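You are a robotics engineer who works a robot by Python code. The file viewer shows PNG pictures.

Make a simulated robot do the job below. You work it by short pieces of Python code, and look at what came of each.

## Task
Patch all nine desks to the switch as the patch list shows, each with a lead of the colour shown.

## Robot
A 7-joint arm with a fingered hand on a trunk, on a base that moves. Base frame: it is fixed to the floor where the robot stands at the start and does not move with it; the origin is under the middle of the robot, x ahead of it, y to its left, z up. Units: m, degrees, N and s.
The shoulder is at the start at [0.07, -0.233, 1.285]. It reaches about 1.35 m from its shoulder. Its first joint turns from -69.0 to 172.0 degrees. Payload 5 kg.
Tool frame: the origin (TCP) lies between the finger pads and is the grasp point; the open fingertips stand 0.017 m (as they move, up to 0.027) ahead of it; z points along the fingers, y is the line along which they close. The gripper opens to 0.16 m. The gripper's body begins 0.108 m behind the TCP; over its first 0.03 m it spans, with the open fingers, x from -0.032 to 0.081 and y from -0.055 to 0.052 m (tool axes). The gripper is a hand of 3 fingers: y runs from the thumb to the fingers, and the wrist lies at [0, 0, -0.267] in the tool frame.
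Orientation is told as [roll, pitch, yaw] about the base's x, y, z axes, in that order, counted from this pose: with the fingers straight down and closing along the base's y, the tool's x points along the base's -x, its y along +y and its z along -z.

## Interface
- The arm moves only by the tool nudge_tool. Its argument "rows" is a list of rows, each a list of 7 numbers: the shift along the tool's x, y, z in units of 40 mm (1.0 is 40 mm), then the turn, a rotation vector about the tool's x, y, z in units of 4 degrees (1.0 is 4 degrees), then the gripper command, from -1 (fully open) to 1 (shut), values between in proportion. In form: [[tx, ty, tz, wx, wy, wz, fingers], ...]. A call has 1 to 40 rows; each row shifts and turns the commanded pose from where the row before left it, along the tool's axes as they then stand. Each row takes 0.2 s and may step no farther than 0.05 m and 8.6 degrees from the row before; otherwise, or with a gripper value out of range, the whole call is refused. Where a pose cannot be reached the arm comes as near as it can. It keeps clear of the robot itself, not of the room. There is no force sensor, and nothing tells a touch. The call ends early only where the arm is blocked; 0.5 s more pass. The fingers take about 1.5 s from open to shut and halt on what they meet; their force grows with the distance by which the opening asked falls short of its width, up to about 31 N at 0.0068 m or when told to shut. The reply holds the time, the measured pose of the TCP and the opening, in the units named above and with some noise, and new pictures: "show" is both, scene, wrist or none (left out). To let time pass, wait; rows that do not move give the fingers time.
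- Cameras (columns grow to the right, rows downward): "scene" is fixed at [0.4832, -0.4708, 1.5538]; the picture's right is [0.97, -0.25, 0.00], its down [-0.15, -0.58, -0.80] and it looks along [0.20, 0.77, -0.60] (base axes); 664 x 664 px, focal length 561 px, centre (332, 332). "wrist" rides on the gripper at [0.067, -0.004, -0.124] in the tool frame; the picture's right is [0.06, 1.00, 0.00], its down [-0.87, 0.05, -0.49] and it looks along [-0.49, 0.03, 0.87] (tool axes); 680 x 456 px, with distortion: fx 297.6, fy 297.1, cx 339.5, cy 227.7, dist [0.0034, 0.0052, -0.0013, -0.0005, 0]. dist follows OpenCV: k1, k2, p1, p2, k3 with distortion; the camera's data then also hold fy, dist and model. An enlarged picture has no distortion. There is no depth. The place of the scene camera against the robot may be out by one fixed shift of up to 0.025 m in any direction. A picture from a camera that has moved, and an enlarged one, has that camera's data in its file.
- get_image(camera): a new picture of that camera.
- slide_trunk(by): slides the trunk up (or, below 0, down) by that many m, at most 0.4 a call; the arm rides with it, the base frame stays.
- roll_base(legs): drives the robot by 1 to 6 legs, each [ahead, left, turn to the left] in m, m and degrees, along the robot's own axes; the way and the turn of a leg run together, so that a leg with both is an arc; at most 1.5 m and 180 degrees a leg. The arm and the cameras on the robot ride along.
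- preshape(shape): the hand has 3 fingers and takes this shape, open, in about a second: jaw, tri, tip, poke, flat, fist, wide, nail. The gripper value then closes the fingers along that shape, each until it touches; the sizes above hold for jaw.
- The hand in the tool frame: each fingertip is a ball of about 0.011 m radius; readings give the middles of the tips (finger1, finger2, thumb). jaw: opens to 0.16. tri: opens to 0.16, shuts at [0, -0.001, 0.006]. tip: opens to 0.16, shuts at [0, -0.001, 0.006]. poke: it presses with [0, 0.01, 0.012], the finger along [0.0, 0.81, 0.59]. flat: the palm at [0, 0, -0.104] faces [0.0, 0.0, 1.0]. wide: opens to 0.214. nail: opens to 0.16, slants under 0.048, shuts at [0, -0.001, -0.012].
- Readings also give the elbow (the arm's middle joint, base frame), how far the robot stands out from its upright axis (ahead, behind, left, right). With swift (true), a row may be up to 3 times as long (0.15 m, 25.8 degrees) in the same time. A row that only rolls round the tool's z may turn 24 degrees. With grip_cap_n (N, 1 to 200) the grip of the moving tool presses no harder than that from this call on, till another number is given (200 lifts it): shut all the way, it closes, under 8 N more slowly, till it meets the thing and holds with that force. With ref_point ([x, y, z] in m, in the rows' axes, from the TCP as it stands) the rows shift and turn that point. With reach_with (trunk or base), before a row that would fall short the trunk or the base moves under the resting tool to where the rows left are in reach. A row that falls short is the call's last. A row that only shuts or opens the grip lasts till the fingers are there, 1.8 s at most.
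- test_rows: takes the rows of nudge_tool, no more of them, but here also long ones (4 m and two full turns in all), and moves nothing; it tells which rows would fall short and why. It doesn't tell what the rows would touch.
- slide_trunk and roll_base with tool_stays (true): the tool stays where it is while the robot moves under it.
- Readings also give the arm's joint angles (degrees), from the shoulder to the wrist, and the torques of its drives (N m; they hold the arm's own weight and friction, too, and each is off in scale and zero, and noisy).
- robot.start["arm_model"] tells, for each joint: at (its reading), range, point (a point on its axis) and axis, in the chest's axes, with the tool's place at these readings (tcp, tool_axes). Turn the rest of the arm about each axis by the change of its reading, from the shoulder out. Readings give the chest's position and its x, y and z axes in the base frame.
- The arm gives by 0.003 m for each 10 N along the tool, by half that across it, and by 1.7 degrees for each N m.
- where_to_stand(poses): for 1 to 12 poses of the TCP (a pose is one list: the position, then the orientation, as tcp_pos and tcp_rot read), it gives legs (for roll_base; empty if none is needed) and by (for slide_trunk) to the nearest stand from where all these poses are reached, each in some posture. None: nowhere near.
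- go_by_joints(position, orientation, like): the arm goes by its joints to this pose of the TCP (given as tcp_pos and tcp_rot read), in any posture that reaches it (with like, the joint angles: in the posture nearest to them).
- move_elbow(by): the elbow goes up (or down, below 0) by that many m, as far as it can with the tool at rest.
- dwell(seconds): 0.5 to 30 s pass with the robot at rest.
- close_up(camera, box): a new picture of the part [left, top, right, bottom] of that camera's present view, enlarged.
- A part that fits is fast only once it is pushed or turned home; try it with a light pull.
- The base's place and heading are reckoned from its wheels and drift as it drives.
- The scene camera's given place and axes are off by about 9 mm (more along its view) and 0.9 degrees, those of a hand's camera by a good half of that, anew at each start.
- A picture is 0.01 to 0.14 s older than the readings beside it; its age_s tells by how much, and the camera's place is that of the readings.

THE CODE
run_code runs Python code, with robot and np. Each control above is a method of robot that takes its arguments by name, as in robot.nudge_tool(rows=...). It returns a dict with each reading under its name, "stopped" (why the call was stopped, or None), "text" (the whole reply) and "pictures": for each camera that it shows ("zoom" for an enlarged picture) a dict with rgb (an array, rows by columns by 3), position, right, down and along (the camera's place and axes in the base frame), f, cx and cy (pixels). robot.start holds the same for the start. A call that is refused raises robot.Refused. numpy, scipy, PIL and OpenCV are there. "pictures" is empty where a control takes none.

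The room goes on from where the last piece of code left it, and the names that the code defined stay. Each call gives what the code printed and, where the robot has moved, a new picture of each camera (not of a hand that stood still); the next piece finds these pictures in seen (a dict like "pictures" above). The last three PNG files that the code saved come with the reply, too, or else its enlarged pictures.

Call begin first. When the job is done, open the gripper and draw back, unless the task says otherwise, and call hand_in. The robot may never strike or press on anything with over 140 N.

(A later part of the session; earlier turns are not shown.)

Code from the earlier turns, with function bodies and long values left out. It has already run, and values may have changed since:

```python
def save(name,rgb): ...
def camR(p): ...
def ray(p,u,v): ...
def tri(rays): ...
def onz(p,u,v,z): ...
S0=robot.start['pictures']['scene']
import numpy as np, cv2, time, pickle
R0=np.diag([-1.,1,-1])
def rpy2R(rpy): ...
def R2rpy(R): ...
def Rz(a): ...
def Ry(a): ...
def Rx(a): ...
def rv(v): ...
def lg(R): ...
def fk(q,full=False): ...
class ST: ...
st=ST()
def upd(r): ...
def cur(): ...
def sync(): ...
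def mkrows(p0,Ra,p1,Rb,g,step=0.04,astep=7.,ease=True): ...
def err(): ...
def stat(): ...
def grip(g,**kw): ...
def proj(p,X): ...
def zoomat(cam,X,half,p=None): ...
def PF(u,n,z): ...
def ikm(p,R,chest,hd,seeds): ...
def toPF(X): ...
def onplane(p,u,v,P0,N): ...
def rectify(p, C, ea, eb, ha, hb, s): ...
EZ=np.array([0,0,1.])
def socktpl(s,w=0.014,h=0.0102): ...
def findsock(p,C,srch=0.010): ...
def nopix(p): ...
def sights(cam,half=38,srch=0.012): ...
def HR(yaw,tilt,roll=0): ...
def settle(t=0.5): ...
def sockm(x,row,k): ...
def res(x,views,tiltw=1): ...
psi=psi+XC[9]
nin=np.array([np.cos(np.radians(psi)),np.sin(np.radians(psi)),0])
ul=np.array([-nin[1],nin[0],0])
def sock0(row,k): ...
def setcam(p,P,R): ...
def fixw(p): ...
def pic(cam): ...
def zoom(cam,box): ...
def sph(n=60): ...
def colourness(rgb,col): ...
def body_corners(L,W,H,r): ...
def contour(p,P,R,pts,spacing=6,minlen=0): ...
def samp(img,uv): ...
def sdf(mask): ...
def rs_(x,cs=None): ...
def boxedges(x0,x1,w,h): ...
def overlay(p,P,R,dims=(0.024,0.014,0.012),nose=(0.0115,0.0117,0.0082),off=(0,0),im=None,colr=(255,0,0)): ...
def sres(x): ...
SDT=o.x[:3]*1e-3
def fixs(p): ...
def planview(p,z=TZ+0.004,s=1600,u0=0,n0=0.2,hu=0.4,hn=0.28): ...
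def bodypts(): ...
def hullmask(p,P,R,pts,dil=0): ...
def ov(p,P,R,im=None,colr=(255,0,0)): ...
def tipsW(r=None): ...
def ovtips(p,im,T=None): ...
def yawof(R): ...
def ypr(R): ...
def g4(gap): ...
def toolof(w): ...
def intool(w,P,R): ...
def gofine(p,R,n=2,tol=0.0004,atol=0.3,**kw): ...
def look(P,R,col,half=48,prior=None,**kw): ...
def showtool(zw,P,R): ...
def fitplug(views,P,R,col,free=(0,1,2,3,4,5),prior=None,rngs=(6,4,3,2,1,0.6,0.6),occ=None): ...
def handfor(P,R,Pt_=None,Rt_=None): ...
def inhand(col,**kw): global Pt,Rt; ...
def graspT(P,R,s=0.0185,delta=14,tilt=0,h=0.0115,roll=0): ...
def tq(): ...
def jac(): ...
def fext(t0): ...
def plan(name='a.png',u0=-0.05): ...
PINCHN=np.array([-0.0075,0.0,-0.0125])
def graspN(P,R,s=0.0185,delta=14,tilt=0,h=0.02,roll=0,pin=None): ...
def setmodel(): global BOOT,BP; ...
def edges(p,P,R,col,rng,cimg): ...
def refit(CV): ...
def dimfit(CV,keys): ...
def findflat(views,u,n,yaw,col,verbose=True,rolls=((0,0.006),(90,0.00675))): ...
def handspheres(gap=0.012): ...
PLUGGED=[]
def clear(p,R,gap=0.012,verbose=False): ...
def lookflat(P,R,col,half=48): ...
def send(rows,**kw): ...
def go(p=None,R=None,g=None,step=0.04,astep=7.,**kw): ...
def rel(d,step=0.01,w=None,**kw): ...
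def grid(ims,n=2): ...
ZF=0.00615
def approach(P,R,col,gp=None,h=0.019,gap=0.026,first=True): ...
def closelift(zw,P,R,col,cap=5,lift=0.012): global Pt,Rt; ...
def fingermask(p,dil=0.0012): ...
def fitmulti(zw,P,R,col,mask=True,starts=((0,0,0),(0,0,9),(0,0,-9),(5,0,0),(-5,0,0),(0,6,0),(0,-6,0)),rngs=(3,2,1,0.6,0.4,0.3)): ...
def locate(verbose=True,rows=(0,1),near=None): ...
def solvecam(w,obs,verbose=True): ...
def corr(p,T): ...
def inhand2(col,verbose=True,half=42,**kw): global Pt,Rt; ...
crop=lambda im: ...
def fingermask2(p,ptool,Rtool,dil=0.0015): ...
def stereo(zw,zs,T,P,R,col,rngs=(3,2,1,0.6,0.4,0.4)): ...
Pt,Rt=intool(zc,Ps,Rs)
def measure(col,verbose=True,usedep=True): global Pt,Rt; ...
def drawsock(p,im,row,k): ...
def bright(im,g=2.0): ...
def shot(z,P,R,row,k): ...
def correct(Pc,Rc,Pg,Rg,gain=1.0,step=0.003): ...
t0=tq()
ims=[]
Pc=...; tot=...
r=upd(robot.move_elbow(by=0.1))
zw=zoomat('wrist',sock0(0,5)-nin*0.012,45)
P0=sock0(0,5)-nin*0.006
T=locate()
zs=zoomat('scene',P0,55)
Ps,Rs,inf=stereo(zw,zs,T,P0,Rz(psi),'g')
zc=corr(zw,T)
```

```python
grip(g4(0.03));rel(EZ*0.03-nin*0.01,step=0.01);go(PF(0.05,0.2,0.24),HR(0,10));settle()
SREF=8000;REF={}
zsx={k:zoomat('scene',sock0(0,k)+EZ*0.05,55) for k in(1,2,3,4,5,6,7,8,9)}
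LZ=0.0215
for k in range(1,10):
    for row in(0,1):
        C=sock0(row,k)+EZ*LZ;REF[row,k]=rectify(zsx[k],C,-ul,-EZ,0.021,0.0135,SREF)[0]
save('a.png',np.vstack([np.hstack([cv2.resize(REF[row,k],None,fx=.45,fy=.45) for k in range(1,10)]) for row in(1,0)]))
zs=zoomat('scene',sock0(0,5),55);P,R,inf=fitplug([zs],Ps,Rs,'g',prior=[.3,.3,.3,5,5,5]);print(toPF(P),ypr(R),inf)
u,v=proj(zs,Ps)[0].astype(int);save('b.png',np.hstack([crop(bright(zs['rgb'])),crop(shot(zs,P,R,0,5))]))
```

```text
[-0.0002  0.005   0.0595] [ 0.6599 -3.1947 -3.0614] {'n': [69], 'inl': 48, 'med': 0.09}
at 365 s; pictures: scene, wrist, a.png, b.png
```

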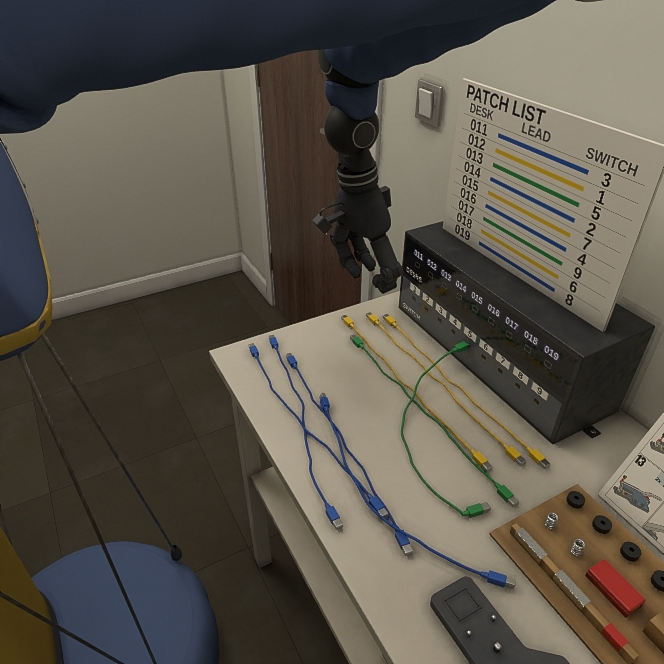

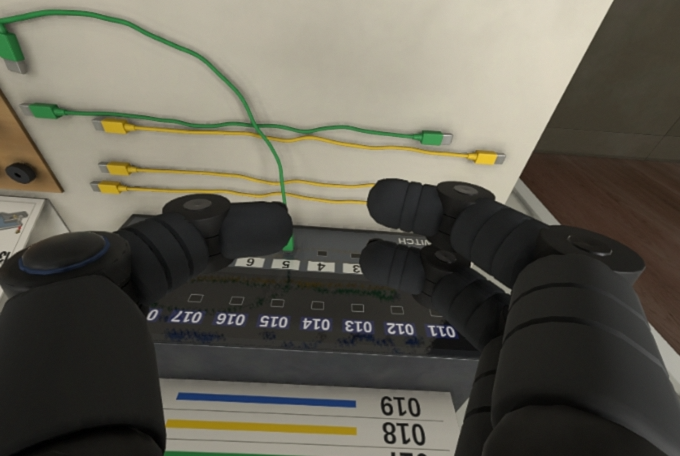

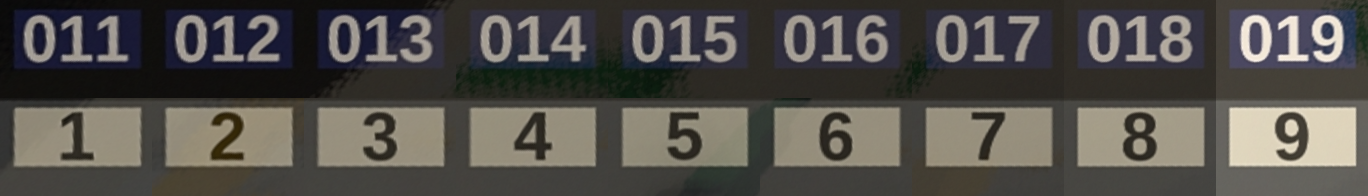

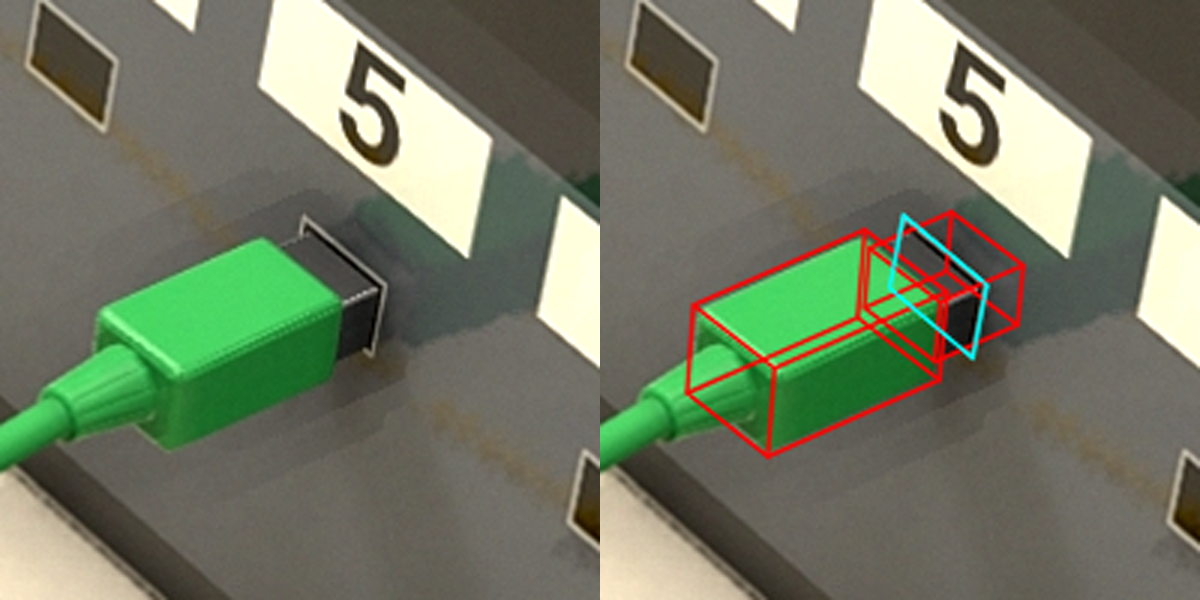

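```python
def findlabel(p,row,k,srch=0.005):
    C=sock0(row,k)+EZ*LZ;T=REF[row,k].astype(np.float32).mean(2);h,w=T.shape;hw=int(0.011*SREF)
    T=T[8:int(0.022*SREF),w//2-hw:w//2+hw+1];cy=h//2-8
    im,a,b=rectify(p,C,-ul,-EZ,0.011+srch,0.0135+srch,SREF);g=cv2.GaussianBlur(im.astype(np.float32).mean(2),(0,0),1.5)
    m=cv2.matchTemplate(g,T,cv2.TM_CCOEFF_NORMED);_,sc,_,(x,y)=cv2.minMaxLoc(m)
    if not(0<x<m.shape[1]-1 and 0<y<m.shape[0]-1): return C,None,0
    dx=0.5*(m[y,x-1]-m[y,x+1])/(m[y,x-1]-2*m[y,x]+m[y,x+1]);dy=0.5*(m[y-1,x]-m[y+1,x])/(m[y-1,x]-2*m[y,x]+m[y+1,x])
    return C,C-ul*(a[0]+(x+dx+hw)/SREF)-EZ*(b[0]+(y+dy+cy)/SREF),sc
def locate(verbose=True,skip=()):
    w=pic('wrist');H,W=w['rgb'].shape[:2];fm=fingermask(w,0.001);obs=[];zs=[];todo=[]
    for row in(0,1):
        for k in range(1,10):
            for lab in(1,0):
                if not lab and ((row,k) in PLUGGED or (row,k) in skip): continue
                C=sock0(row,k)+EZ*LZ*lab;u,v=proj(w,C)[0]
                if not(175<u<470 and 30<v<H-28) or fm[int(v),int(u)] or (C-w['position'])@w['along']<0.03: continue
                todo.append((np.hypot(u-325,v-300),row,k,lab,C))
    todo.sort(key=lambda t:t[0])
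    for _,row,k,lab,C in todo[:10]:
        cs=np.array([C+ul*a+EZ*b for a in(-.014,.014) for b in(-.010,.013)]);zz=None
        for z in zs:
            q=proj(z,cs)
            if (q>0).all() and (q[:,0]<680).all() and (q[:,1]<455).all(): zz=z
        if zz is None:
            if len(zs)>=3: continue
            zz=zoomat('wrist',C,90,w);zs.append(zz)
        if lab:
            C,X,sc=findlabel(zz,row,k)
            if sc>0.85: obs.append((C,X,sc,('L',row,k)))
        else:
            X,sc=findsock(zz,C,0.005)
            if sc>0.65: obs.append((C,X,sc,(row,k)))
    return solvecam(w,obs,verbose)
def handrel(P,R,s,delta,tilt,roll,dh,pin=None,lat=0):
    y=yawof(R);Rh=Rz(psi+y)@Ry(-tilt)@Rx(roll)@Rz(delta)@R0;F=Rz(psi+y)
    c=P-s*F[:,0]+dh*EZ+lat*F[:,1];return c-Rh@(PINCHN if pin is None else pin),Rh
def seen_plug(P,R,col,half=48,verbose=True,skip=()):
    zw=zoomat('wrist',P-R[:,0]*0.012,half);T=locate(verbose=False,skip=skip);zc=corr(zw,T)
    zs=zoomat('scene',P,55);Ps,Rs,inf=stereo(zw,zs,T,P,R,col,rngs=(4,3,2,1,0.6,0.4))
    if verbose: print('plug',(toPF(Ps)*1e3).round(1),ypr(Rs).round(1),inf,'ns',T[2],'tool',*showtool(zc,Ps,Rs))
    return zc,zs,Ps,Rs,inf
def servo(p,R,zc,gain=1):
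    pt,Rt_=toolof(zc);d=p-pt;rel(d*gain,step=0.004,w=np.degrees(lg(R@Rt_.T)));settle();return d*1e3
PP=dict(s=0.0278,delta=2,tilt=12,roll=0,dh=0.0125)
p,R=handrel(Ps,Rz(psi),**PP);go(p+EZ*0.05-nin*0.02,R,g=g4(0.022));go(p+EZ*0.004,R,step=0.012);settle()
T=locate(skip=[(0,5)])
zc,zs,Ps,Rs,inf=seen_plug(Ps,Rs,'g',skip=[(0,5)]);print(servo(p,R,zc))
zc,zs,Ps,Rs,inf=seen_plug(Ps,Rs,'g',skip=[(0,5)]);ims=[bright(zc['rgb'])];t0=tq()
grip(1,grip_cap_n=6);settle(1);print(st.r['fingertips']);zc,zs,Ps,Rs,inf=seen_plug(Ps,Rs,'g',skip=[(0,5)]);ims.append(bright(zc['rgb']))
for i in range(4):
    rel(nin*0.0025,step=0.0015);settle();print('F',(Rz(-psi)@fext(t0)).round(1),st.r['fingertips']);zc,zs,Ps,Rs,inf=seen_plug(Ps,Rs,'g',skip=[(0,5)]);ims.append(bright(zc['rgb']))
save('a.png',grid(ims));save('b.png',bright(zs['rgb']))
```

```text
locate [('L', 0, 5), ('L', 0, 6)] [ 1.02 -0.29  0.56 -0.03 -0.01  0.03] rms 0.002
plug [-1.1  5.9 60.4] [ 0.5 -3.8 -5.6] {'n': [112, 15], 'inl': 112, 'med': 0.074} ns 2 tool [-31.4  -0.9  10.7] [-1.5  8.3 -5.5]
[ 1.0527  1.1627 -6.0008]
plug [-1.1  6.  60.5] [ 0.4 -4.3 -5.9] {'n': [110, 28], 'inl': 111, 'med': 0.082} ns 3 tool [-31.6  -2.    4.7] [-1.8  7.9 -5.9]
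[[0.0147, 0.0084, -0.0129], [-0.0144, 0.0118, -0.0113], [0.0005, -0.0146, -0.0138]]
plug [-1.   5.8 59.9] [ 0.9 -1.7 -0.6] {'n': [43, 4], 'inl': 45, 'med': 0.007} ns 2 tool [-31.5  -2.    5.7] [-1.1 10.5 -0.4]
F [-3.2  0.4  0.8] [[0.0147, 0.0084, -0.0129], [-0.0144, 0.0118, -0.0113], [0.0005, -0.0146, -0.0138]]
plug [-1.1  5.8 59.9] [ 0.5 -2.  -1.4] {'n': [41, 4], 'inl': 44, 'med': 0.02} ns 2 tool [-30.8  -2.3   5.6] [-1.5 10.2 -1.3]
F [-10.2   1.7  -1. ] [[0.0147, 0.0084, -0.0129], [-0.0144, 0.0118, -0.0113], [0.0005, -0.0146, -0.0138]]
plug [-1.1  5.6 59.8] [ 1.1 -2.3 -1.2] {'n': [42, 4], 'inl': 45, 'med': 0.015} ns 2 tool [-30.8  -2.2   5.4] [-0.9  9.9 -0.9]
F [-13.3   1.   -4. ] [[0.0147, 0.0084, -0.0129], [-0.0146, 0.0123, -0.0118], [0.0005, -0.0146, -0.0138]]
plug [-1.1  4.5 60.1] [ 1.7 -1.2 -0.7] {'n': [42, 4], 'inl': 43, 'med': 0.011} ns 2 tool [-30.5  -2.    5.4] [-0.2 10.8 -0.2]
F [-10.1   0.4  -3.1] [[0.0147, 0.0084, -0.0129], [-0.0146, 0.0123, -0.0118], [0.0005, -0.0146, -0.0138]]
plug [-1.   0.6 60.2] [ 0.5 -1.  -3.4] {'n': [43, 5], 'inl': 43, 'med': 0.044} ns 1 tool [-30.3  -2.2   4.7] [-1.5 11.  -3.3]
at 377 s; pictures: scene, wrist, a.png, b.png
```

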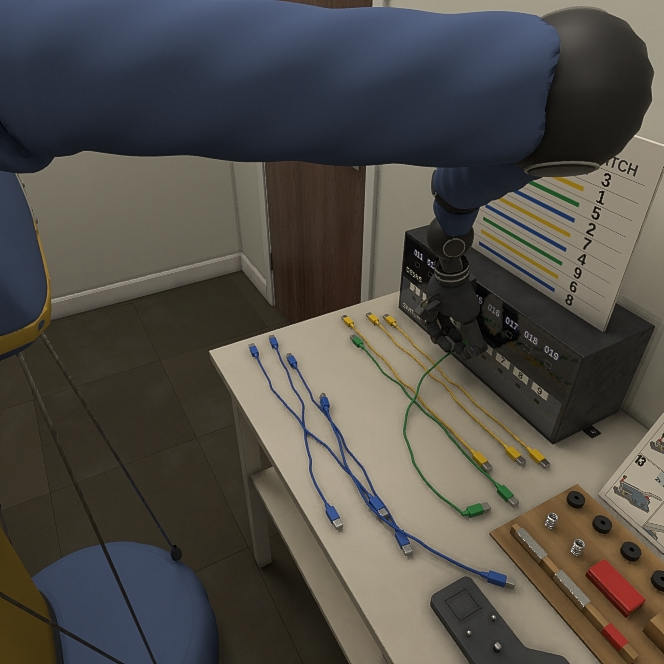

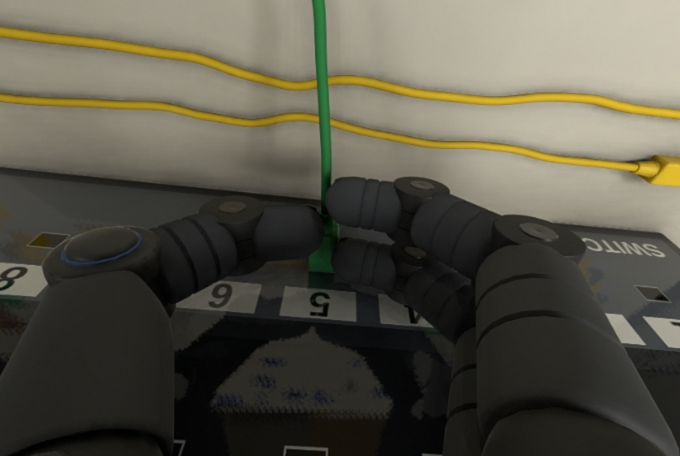

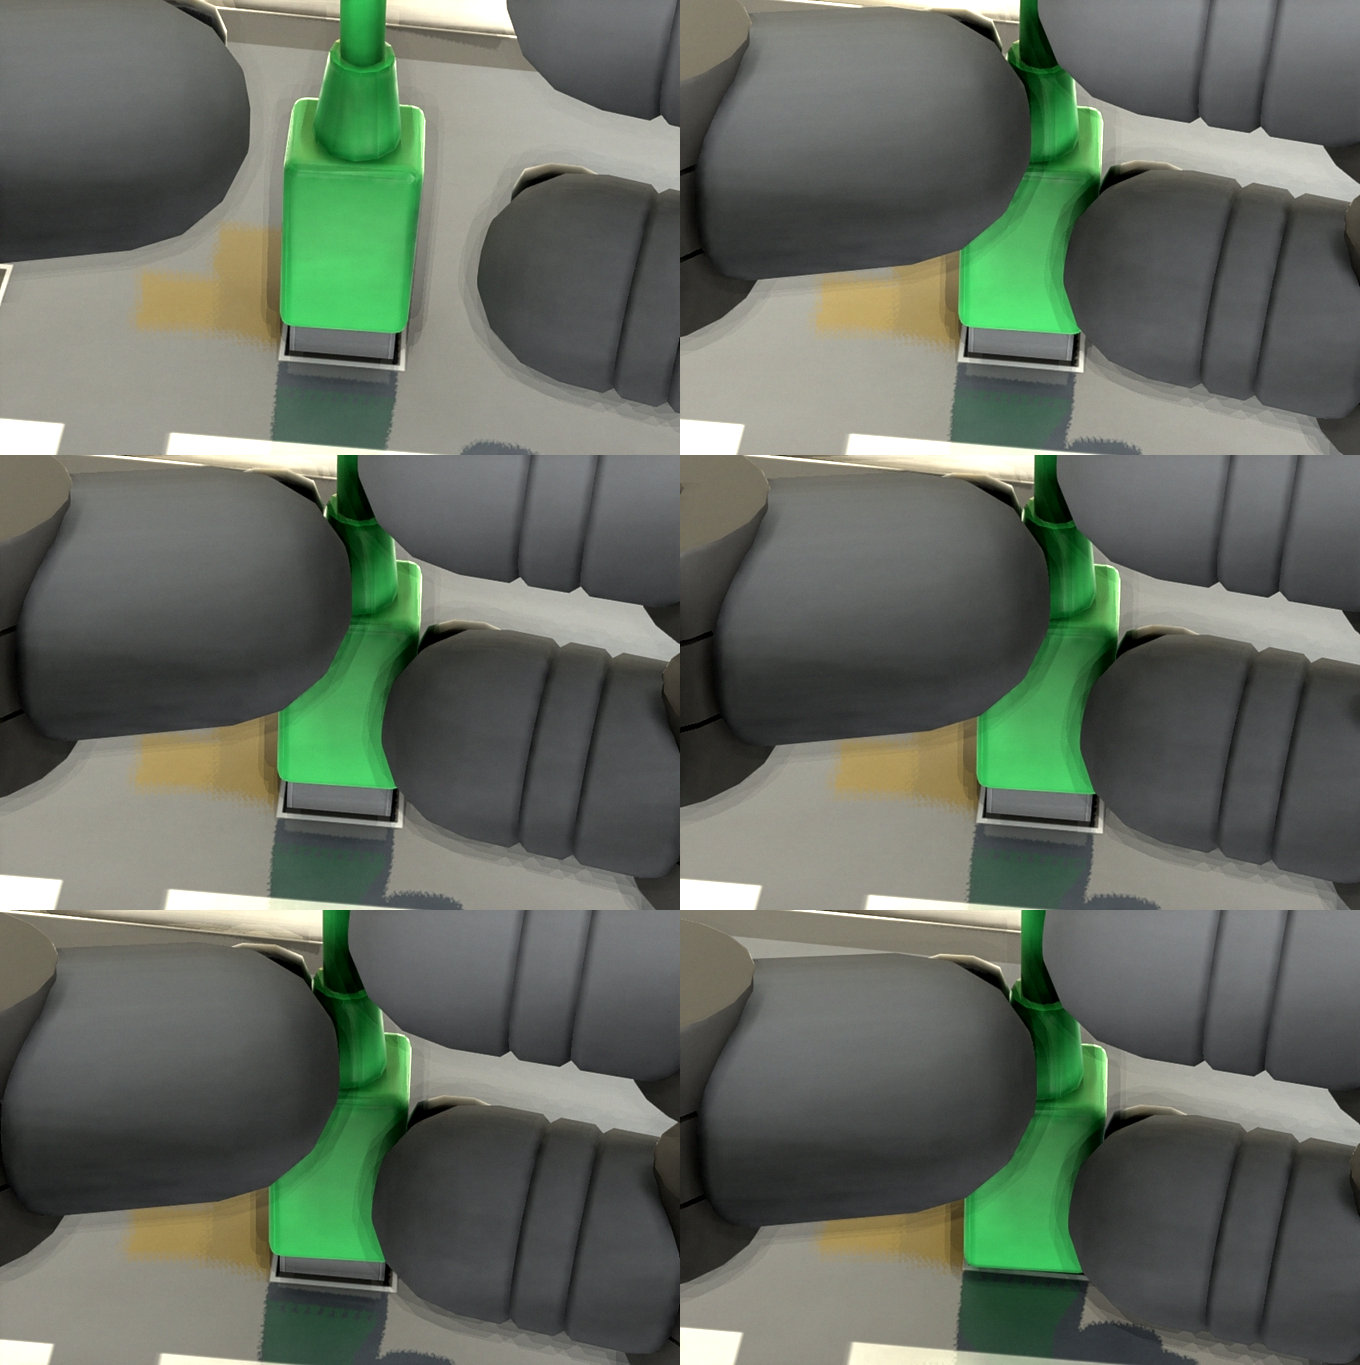

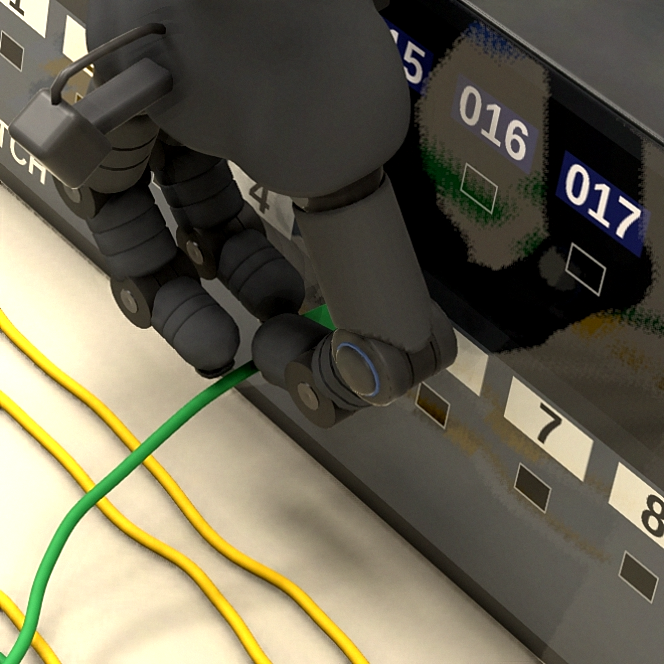

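```python
rel(nin*0.0025,step=0.0015);settle();print('F',(Rz(-psi)@fext(t0)).round(1));zc,zs,Ps,Rs,inf=seen_plug(Ps,Rs,'g',skip=[(0,5)]);ims=[bright(zc['rgb'])]
for i in range(4):
    rel(-nin*0.002,step=0.0015);settle();F=Rz(-psi)@fext(t0);print('F',F.round(1));zc,zs,Ps,Rs,inf=seen_plug(Ps,Rs,'g',skip=[(0,5)])
    if F[0]>2: break
ims.append(bright(zc['rgb']))
grip(g4(0.022));rel(EZ*0.03-nin*0.005,step=0.01);PLUGGED.append((0,5))
go(PF(0.0,0.1,0.11),HR(0,15));settle()
LH=0.0
def labelpt(row,k,h):
    C=sock0(row,k)+EZ*LZ;o=np.array(S0['position'])+SDT;d=C-o;return C+d*(-h/(d@nin))
_fl=findlabel
def findlabel(p,row,k,srch=0.005):
    C,X,sc=_fl(p,row,k,srch);return labelpt(row,k,LH),X,sc
for LH in(0,0.0002,0.0004,0.0006): print(LH,end=' ');locate()
go(PF(0.05,0.2,0.24),HR(0,10))
zs=zoomat('scene',sock0(0,5),55);P,R,inf=fitplug([zs],sock0(0,5),Rz(psi),'g',prior=[.2,.6,.2,2,2,2]);print(toPF(P),ypr(R),inf)
u,v=proj(zs,Ps)[0].astype(int);save('b.png',np.hstack([crop(bright(zs['rgb'])),crop(shot(zs,P,R,0,5))]));save('a.png',grid(ims))
```

```text
F [-14.1   0.1  -0.9]
plug [-0.6  0.3 60. ] [ 0.3 -2.2 -0.6] {'n': [43, 5], 'inl': 45, 'med': 0.058} ns 1 tool [-30.2  -1.9   4. ] [-1.6  9.9 -0.6]
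F [-12.2  -0.1  -1.1]
plug [-0.7  0.3 60.1] [ 0.3 -1.3 -2.5] {'n': [43, 5], 'inl': 42, 'med': 0.038} ns 1 tool [-30.1  -2.    4. ] [-1.6 10.8 -2.5]
F [-6.8 -0.4 -0.2]
plug [-0.7  0.5 60.5] [-0.2 -4.2 -3.4] {'n': [41, 4], 'inl': 42, 'med': 0.03} ns 1 tool [-30.1  -2.2   3.9] [-2.2  8.  -3.5]
F [-0.2  0.2  3.1]
plug [-0.8  0.6 60.3] [-0.9 -2.8 -3.5] {'n': [42, 4], 'inl': 44, 'med': 0.034} ns 1 tool [-30.9  -2.3   5.1] [-2.9  9.5 -3.8]
F [0.9 0.9 3.9]
plug [-0.7  0.6 60.1] [-1.  -2.5 -2.2] {'n': [41, 2], 'inl': 35, 'med': 0.035} ns 1 tool [-32.   -2.4   5.4] [-3.   9.8 -2.6]
0 locate [('L', 0, 5), ('L', 0, 6), (0, 6), (1, 5), (1, 4), (1, 6), ('L', 1, 5), ('L', 1, 4), ('L', 1, 6)] [-0.44 -0.45  0.5   0.18  0.18  0.29] rms 0.119
0.0002 locate [('L', 0, 5), ('L', 0, 6), (0, 6), (1, 5), (1, 4), (1, 6), ('L', 1, 5), ('L', 1, 4), ('L', 1, 6)] [-0.55 -0.77  0.59  0.22  0.16  0.38] rms 0.185
0.0004 locate [('L', 0, 5), ('L', 0, 6), (0, 6), (1, 5), (1, 4), (1, 6), ('L', 1, 5), ('L', 1, 4), ('L', 1, 6)] [-0.65 -1.11  0.71  0.26  0.16  0.47] rms 0.252
0.0006 locate [('L', 0, 5), ('L', 0, 6), (0, 6), (1, 5), (1, 4), (1, 6), ('L', 1, 5), ('L', 1, 4), ('L', 1, 6)] [-0.74 -1.46  0.88  0.29  0.17  0.55] rms 0.322
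[-0.0003  0.0001  0.06  ] [ 0.9815 -1.4482  0.0657] {'n': [68], 'inl': 50, 'med': 0.105}
at 388 s; pictures: scene, wrist, b.png, a.png
```

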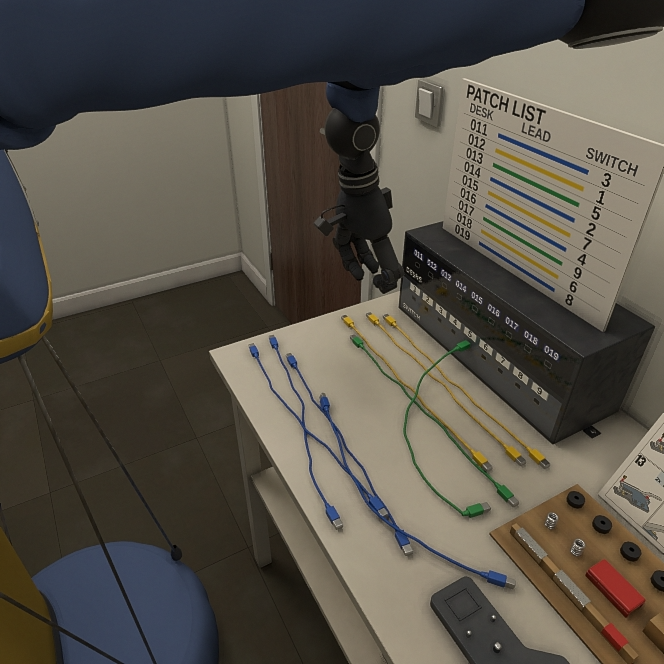

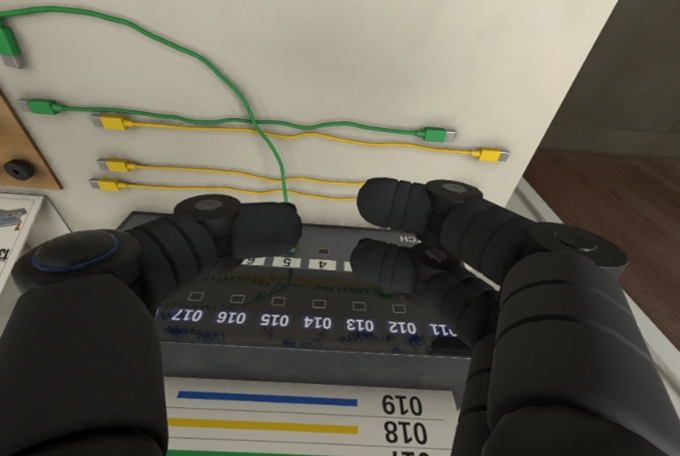

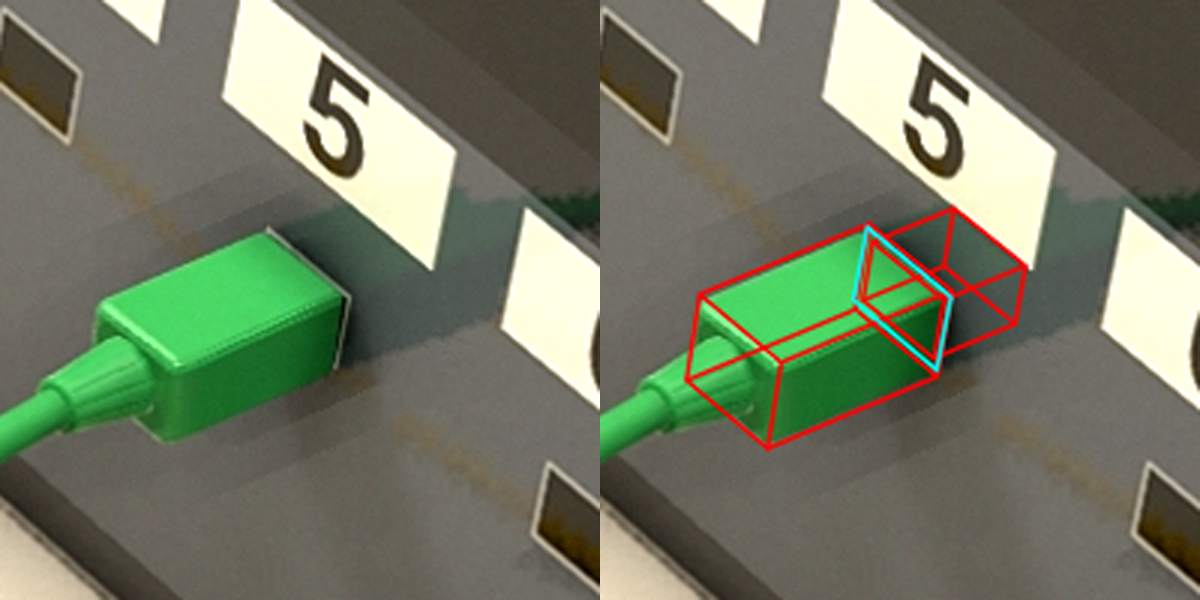

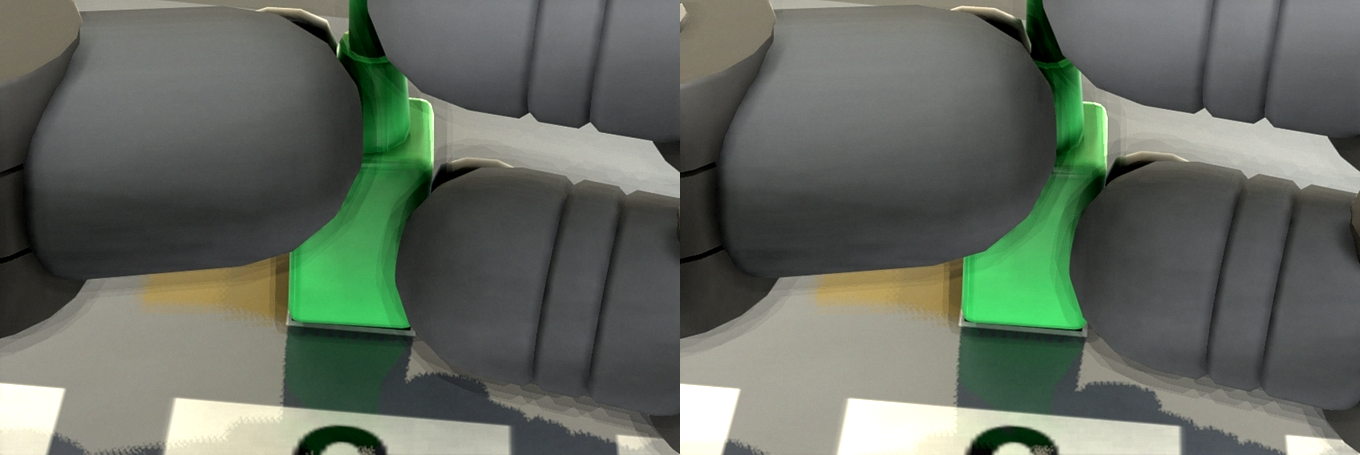

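```python
go(PF(0.0,0.1,0.11),HR(0,15));settle()
for LH in(-0.0002,-0.0004,-0.0006): print(LH,end=' ');locate()
LH=-0.0004
go(PF(0.05,0.25,0.28),HR(0,0)); plan()
```

```text
-0.0002 locate [('L', 0, 5), ('L', 0, 4), ('L', 0, 6), (0, 6), (1, 5), (1, 4), (1, 6), ('L', 1, 5), ('L', 1, 4)] [ 1.07 -0.76  1.29  0.08  0.3   0.3 ] rms 0.049
-0.0004 locate [('L', 0, 5), ('L', 0, 4), ('L', 0, 6), (0, 6), (1, 5), (1, 4), (1, 6), ('L', 1, 5), ('L', 1, 4)] [ 1.03 -0.73  1.2   0.1   0.28  0.33] rms 0.02
-0.0006 locate [('L', 0, 5), ('L', 0, 4), ('L', 0, 6), (0, 6), (1, 5), (1, 4), (1, 6), ('L', 1, 5), ('L', 1, 4)] [ 0.96 -0.73  1.1   0.12  0.24  0.38] rms 0.076
at 392 s; pictures: scene, wrist, a.png
```

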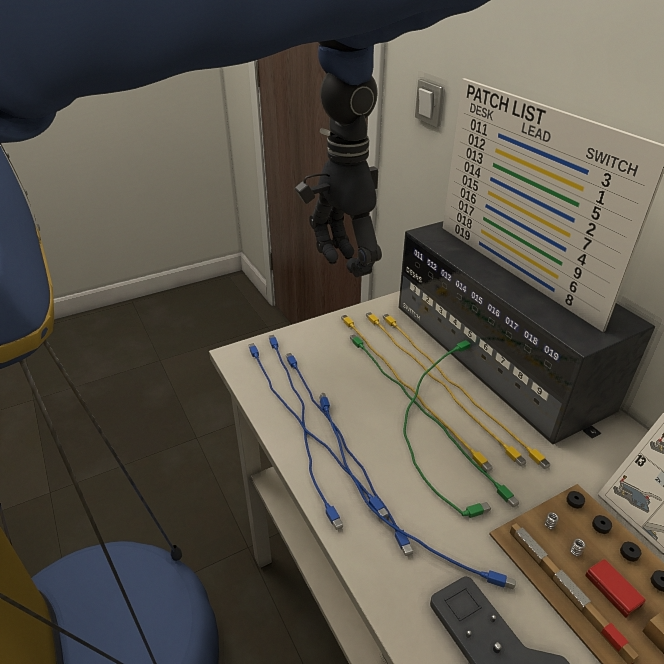

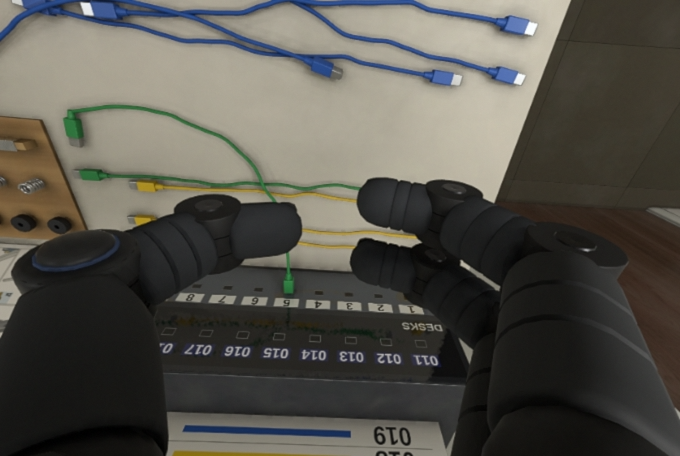

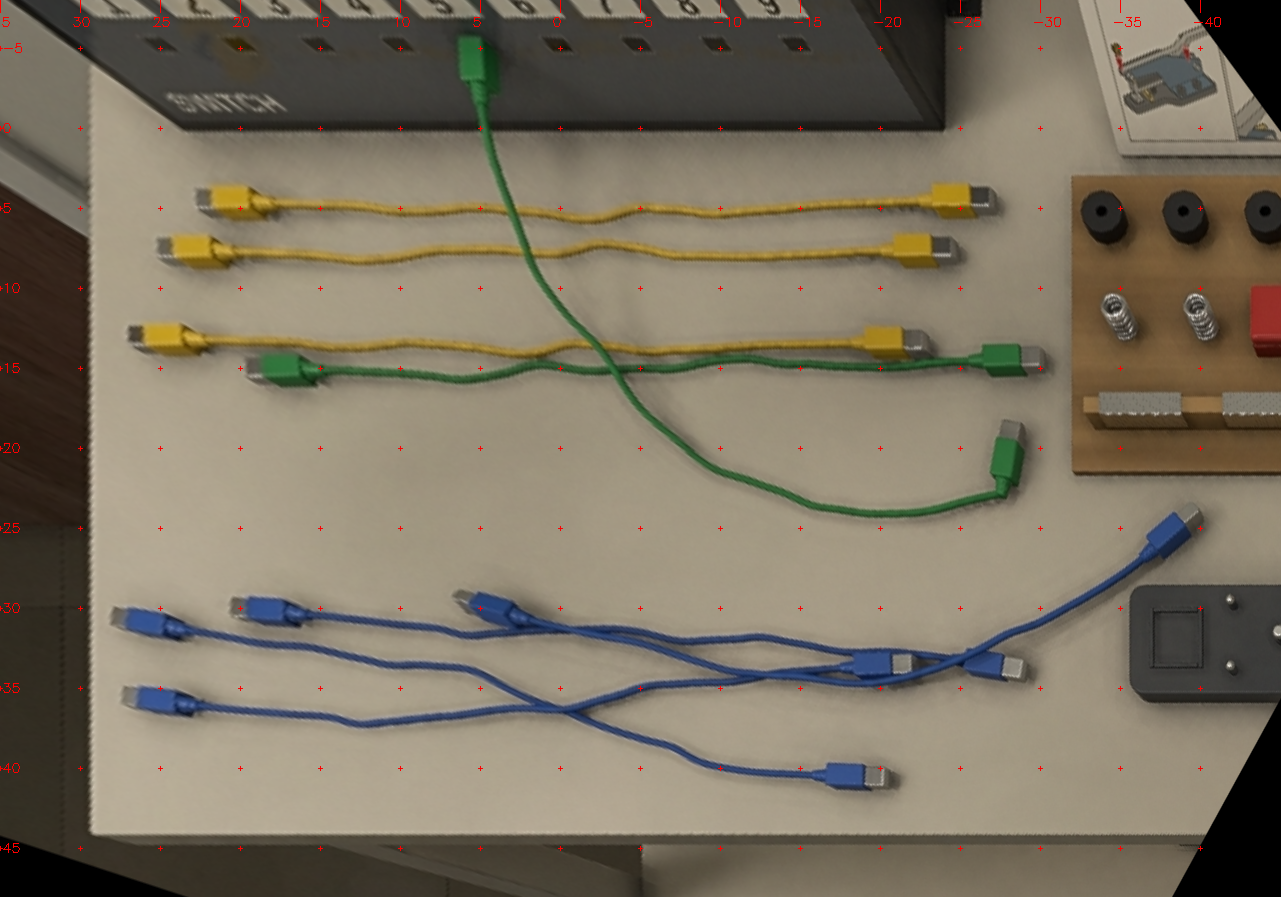

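```python
GP=dict(s=0.0182,delta=5,tilt=11,roll=0)
def hover(u,n,yaw,z=0.10,gap=0.026):
    p,R=graspN(PF(u,n,ZF),Rz(psi+yaw),h=z,**GP);go(p,R,g=g4(gap))
def scenefit(u,n,yaw,col):
    zs=zoomat('scene',PF(u,n,ZF),55);best=None
    for dy in(0,-12,12):
        P,R,inf=fitplug([zs],PF(u,n,ZF),Rz(psi+yaw+dy),col,free=(0,1,5))
        if best is None or inf['inl']>best[2]['inl']: best=(P,R,inf)
    print('scene',(toPF(best[0])*1e3).round(1),round(yawof(best[1]),1),best[2]);return best[0],best[1],zs
def closelift(zw,P,R,col,cap=5,lift=0.012):
    global Pt,Rt
    Pt,Rt=intool(zw,P,R);ims=[ov(zw,P,R)]
    grip(1,grip_cap_n=cap);settle(1.5);zw,Pm,Rm,inf=inhand2(col);ims.append(zw['rgb'])
    rel([0,0,lift],step=0.004);settle();zw,Pm,Rm,inf=inhand2(col);ims+=[zw['rgb'],ov(zw,Pm,Rm)]
    return ims,inf
P,R,zs=scenefit(0.18,0.15,90,'g');hover(0.18,0.15,yawof(R))
zw,P,R=approach(P,R,'g');ims,inf=closelift(zw,P,R,'g');save('a.png',grid(ims))
```

```text
scene [178.7 152.6   6.1] 91.0 {'n': [56], 'inl': 48, 'med': 0.101}
flat [179.6 154.    6.1] 90.9 {'n': [113], 'inl': 64, 'med': 0.097} | freez [176.4 153.9   9.6] {'n': [114], 'inl': 110, 'med': 0.029}
flat [177.9 154.2   6.1] 90.7 {'n': [111], 'inl': 68, 'med': 0.055} | freez [175.3 153.9   8.8] {'n': [112], 'inl': 105, 'med': 0.04}
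flat [176.8 153.6   6.1] 90.9 {'n': [108], 'inl': 87, 'med': 0.079} | freez [175.1 153.4   7.7] {'n': [108], 'inl': 105, 'med': 0.031}
 off (along,lat,up) [ 0.6 -2.3 -0.8]
flat [175.  153.3   6.1] 90.8 {'n': [108], 'inl': 105, 'med': 0.052} | freez [174.3 153.2   6.8] {'n': [108], 'inl': 102, 'med': 0.034}
 off (along,lat,up) [-0.3 -0.2  0.1]
inhand [-19.8  -4.8   0.4] [-11.4  11.   -7.3] {'n': [41], 'inl': 35, 'med': 0.059} [23, 23, 21, 18, 18, 16, 15] [[0.0151, 0.0088, -0.0116], [-0.0155, 0.0132, -0.0115], [0.0, -0.0158, -0.0132]]
inhand [-19.1  -4.6   0.9] [-10.9  20.   -9.2] {'n': [43], 'inl': 32, 'med': 0.08} [16, 16, 16, 15, 15, 13, 12] [[0.0151, 0.0088, -0.0116], [-0.0155, 0.0132, -0.0115], [0.0, -0.0158, -0.0132]]
at 406 s; pictures: scene, wrist, a.png
```

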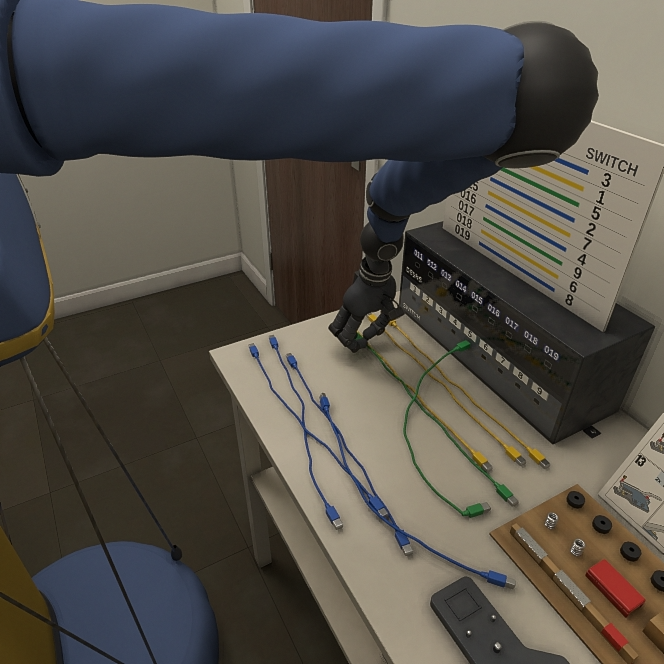

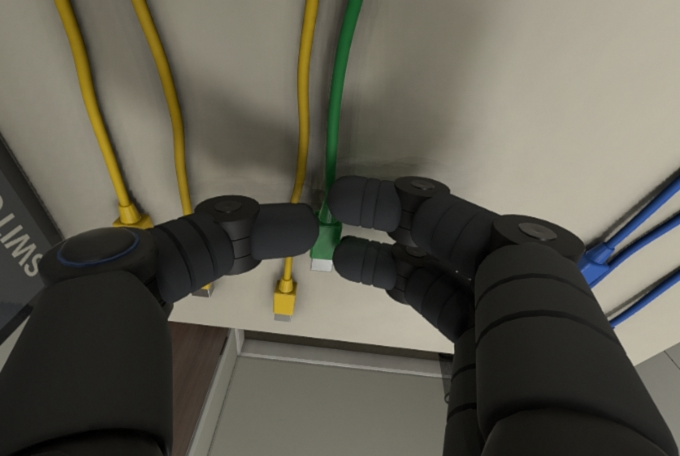

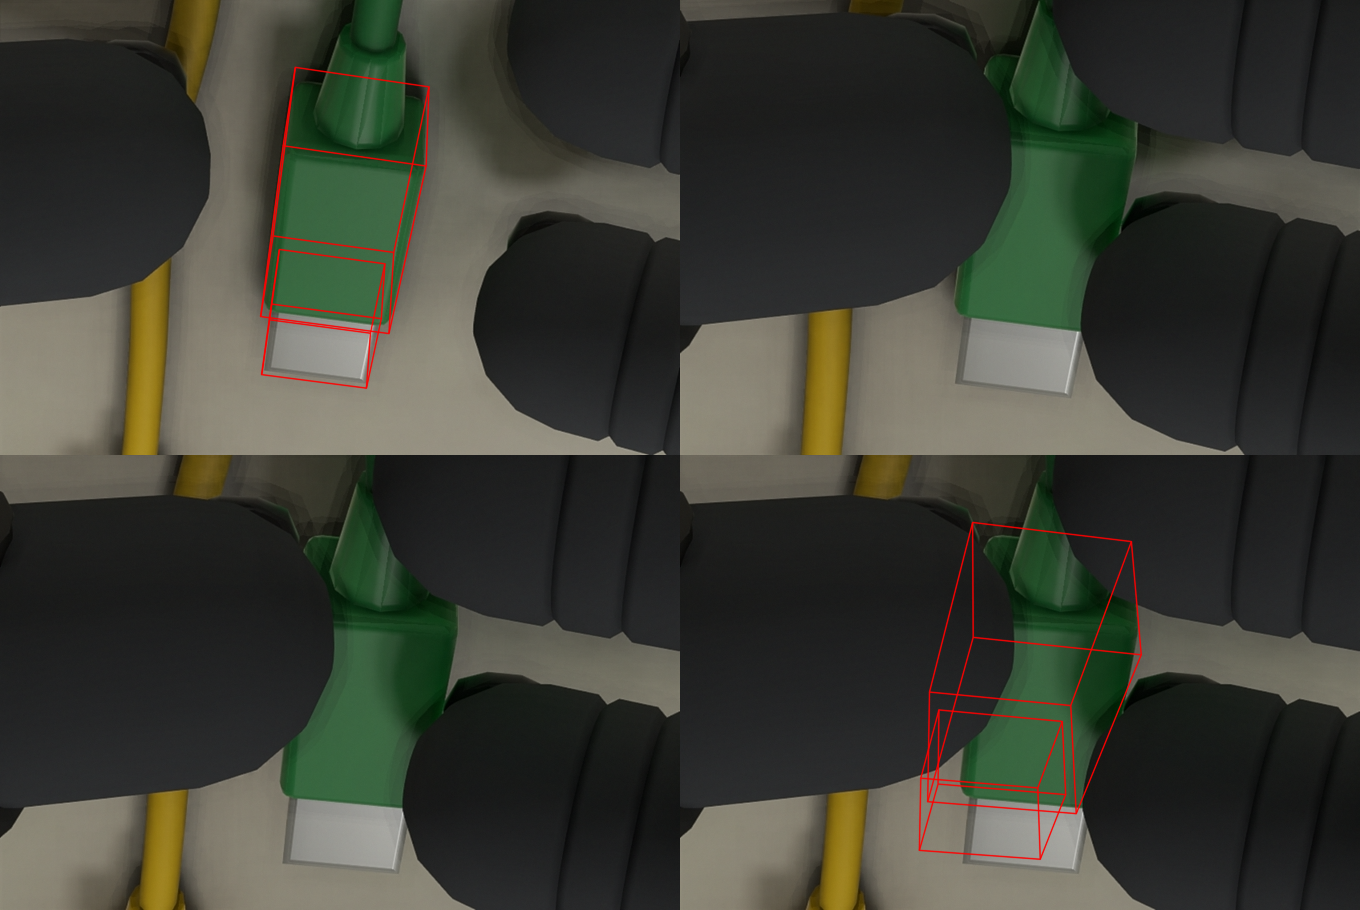

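```python
zq=zoomat('wrist',cur()[0]+cur()[1]@np.array([-0.014,-0.002,0.002]),42);p,Rh=toolof(zq)
P0=p+Rh@np.array([-0.0225,-0.002,0.0035]);R00=Rh@R0@Rz(-4)@Ry(11)
c=cv2.GaussianBlur(colourness(zq['rgb'],'g'),(0,0),0.8);fm=fingermask(zq);ims=[]
for rng in(3,1):
    im=ov(zq,P0,R00);cs,_=cv2.findContours(fm,cv2.RETR_LIST,cv2.CHAIN_APPROX_NONE);cv2.drawContours(im,cs,-1,(0,255,255),1)
    for q,n,e,sc in edges(zq,P0,R00,'g',rng,c):
        cv2.circle(im,(int(e[0]),int(e[1])),2,(255,255,0) if not fm[int(e[1]),int(e[0])] else (255,0,255),-1)
    ims.append(im)
ims.append(np.repeat(np.clip(c*255,0,255).astype(np.uint8)[...,None],3,2));ims.append(np.repeat(((c>0.38)*255).astype(np.uint8)[...,None],3,2))
for rr in[(3,2,1,0.6,0.4,0.3),(1,0.6,0.4,0.3)]:
    a=fitplug([zq],P0,R00,'g',occ=[fm],rngs=rr);print(showtool(zq,a[0],a[1]),a[2])
save('a.png',grid(ims))
```

```text
(array([-20.9,  -4.3,   3. ]), array([-10.2,  17.5,  -8.5])) {'n': [45], 'inl': 33, 'med': 0.048}
(array([-23.6,  -1.8,   6.2]), array([-4.6, 13.4, -2.2])) {'n': [44], 'inl': 42, 'med': 0.019}
at 406 s; pictures: a.png
```

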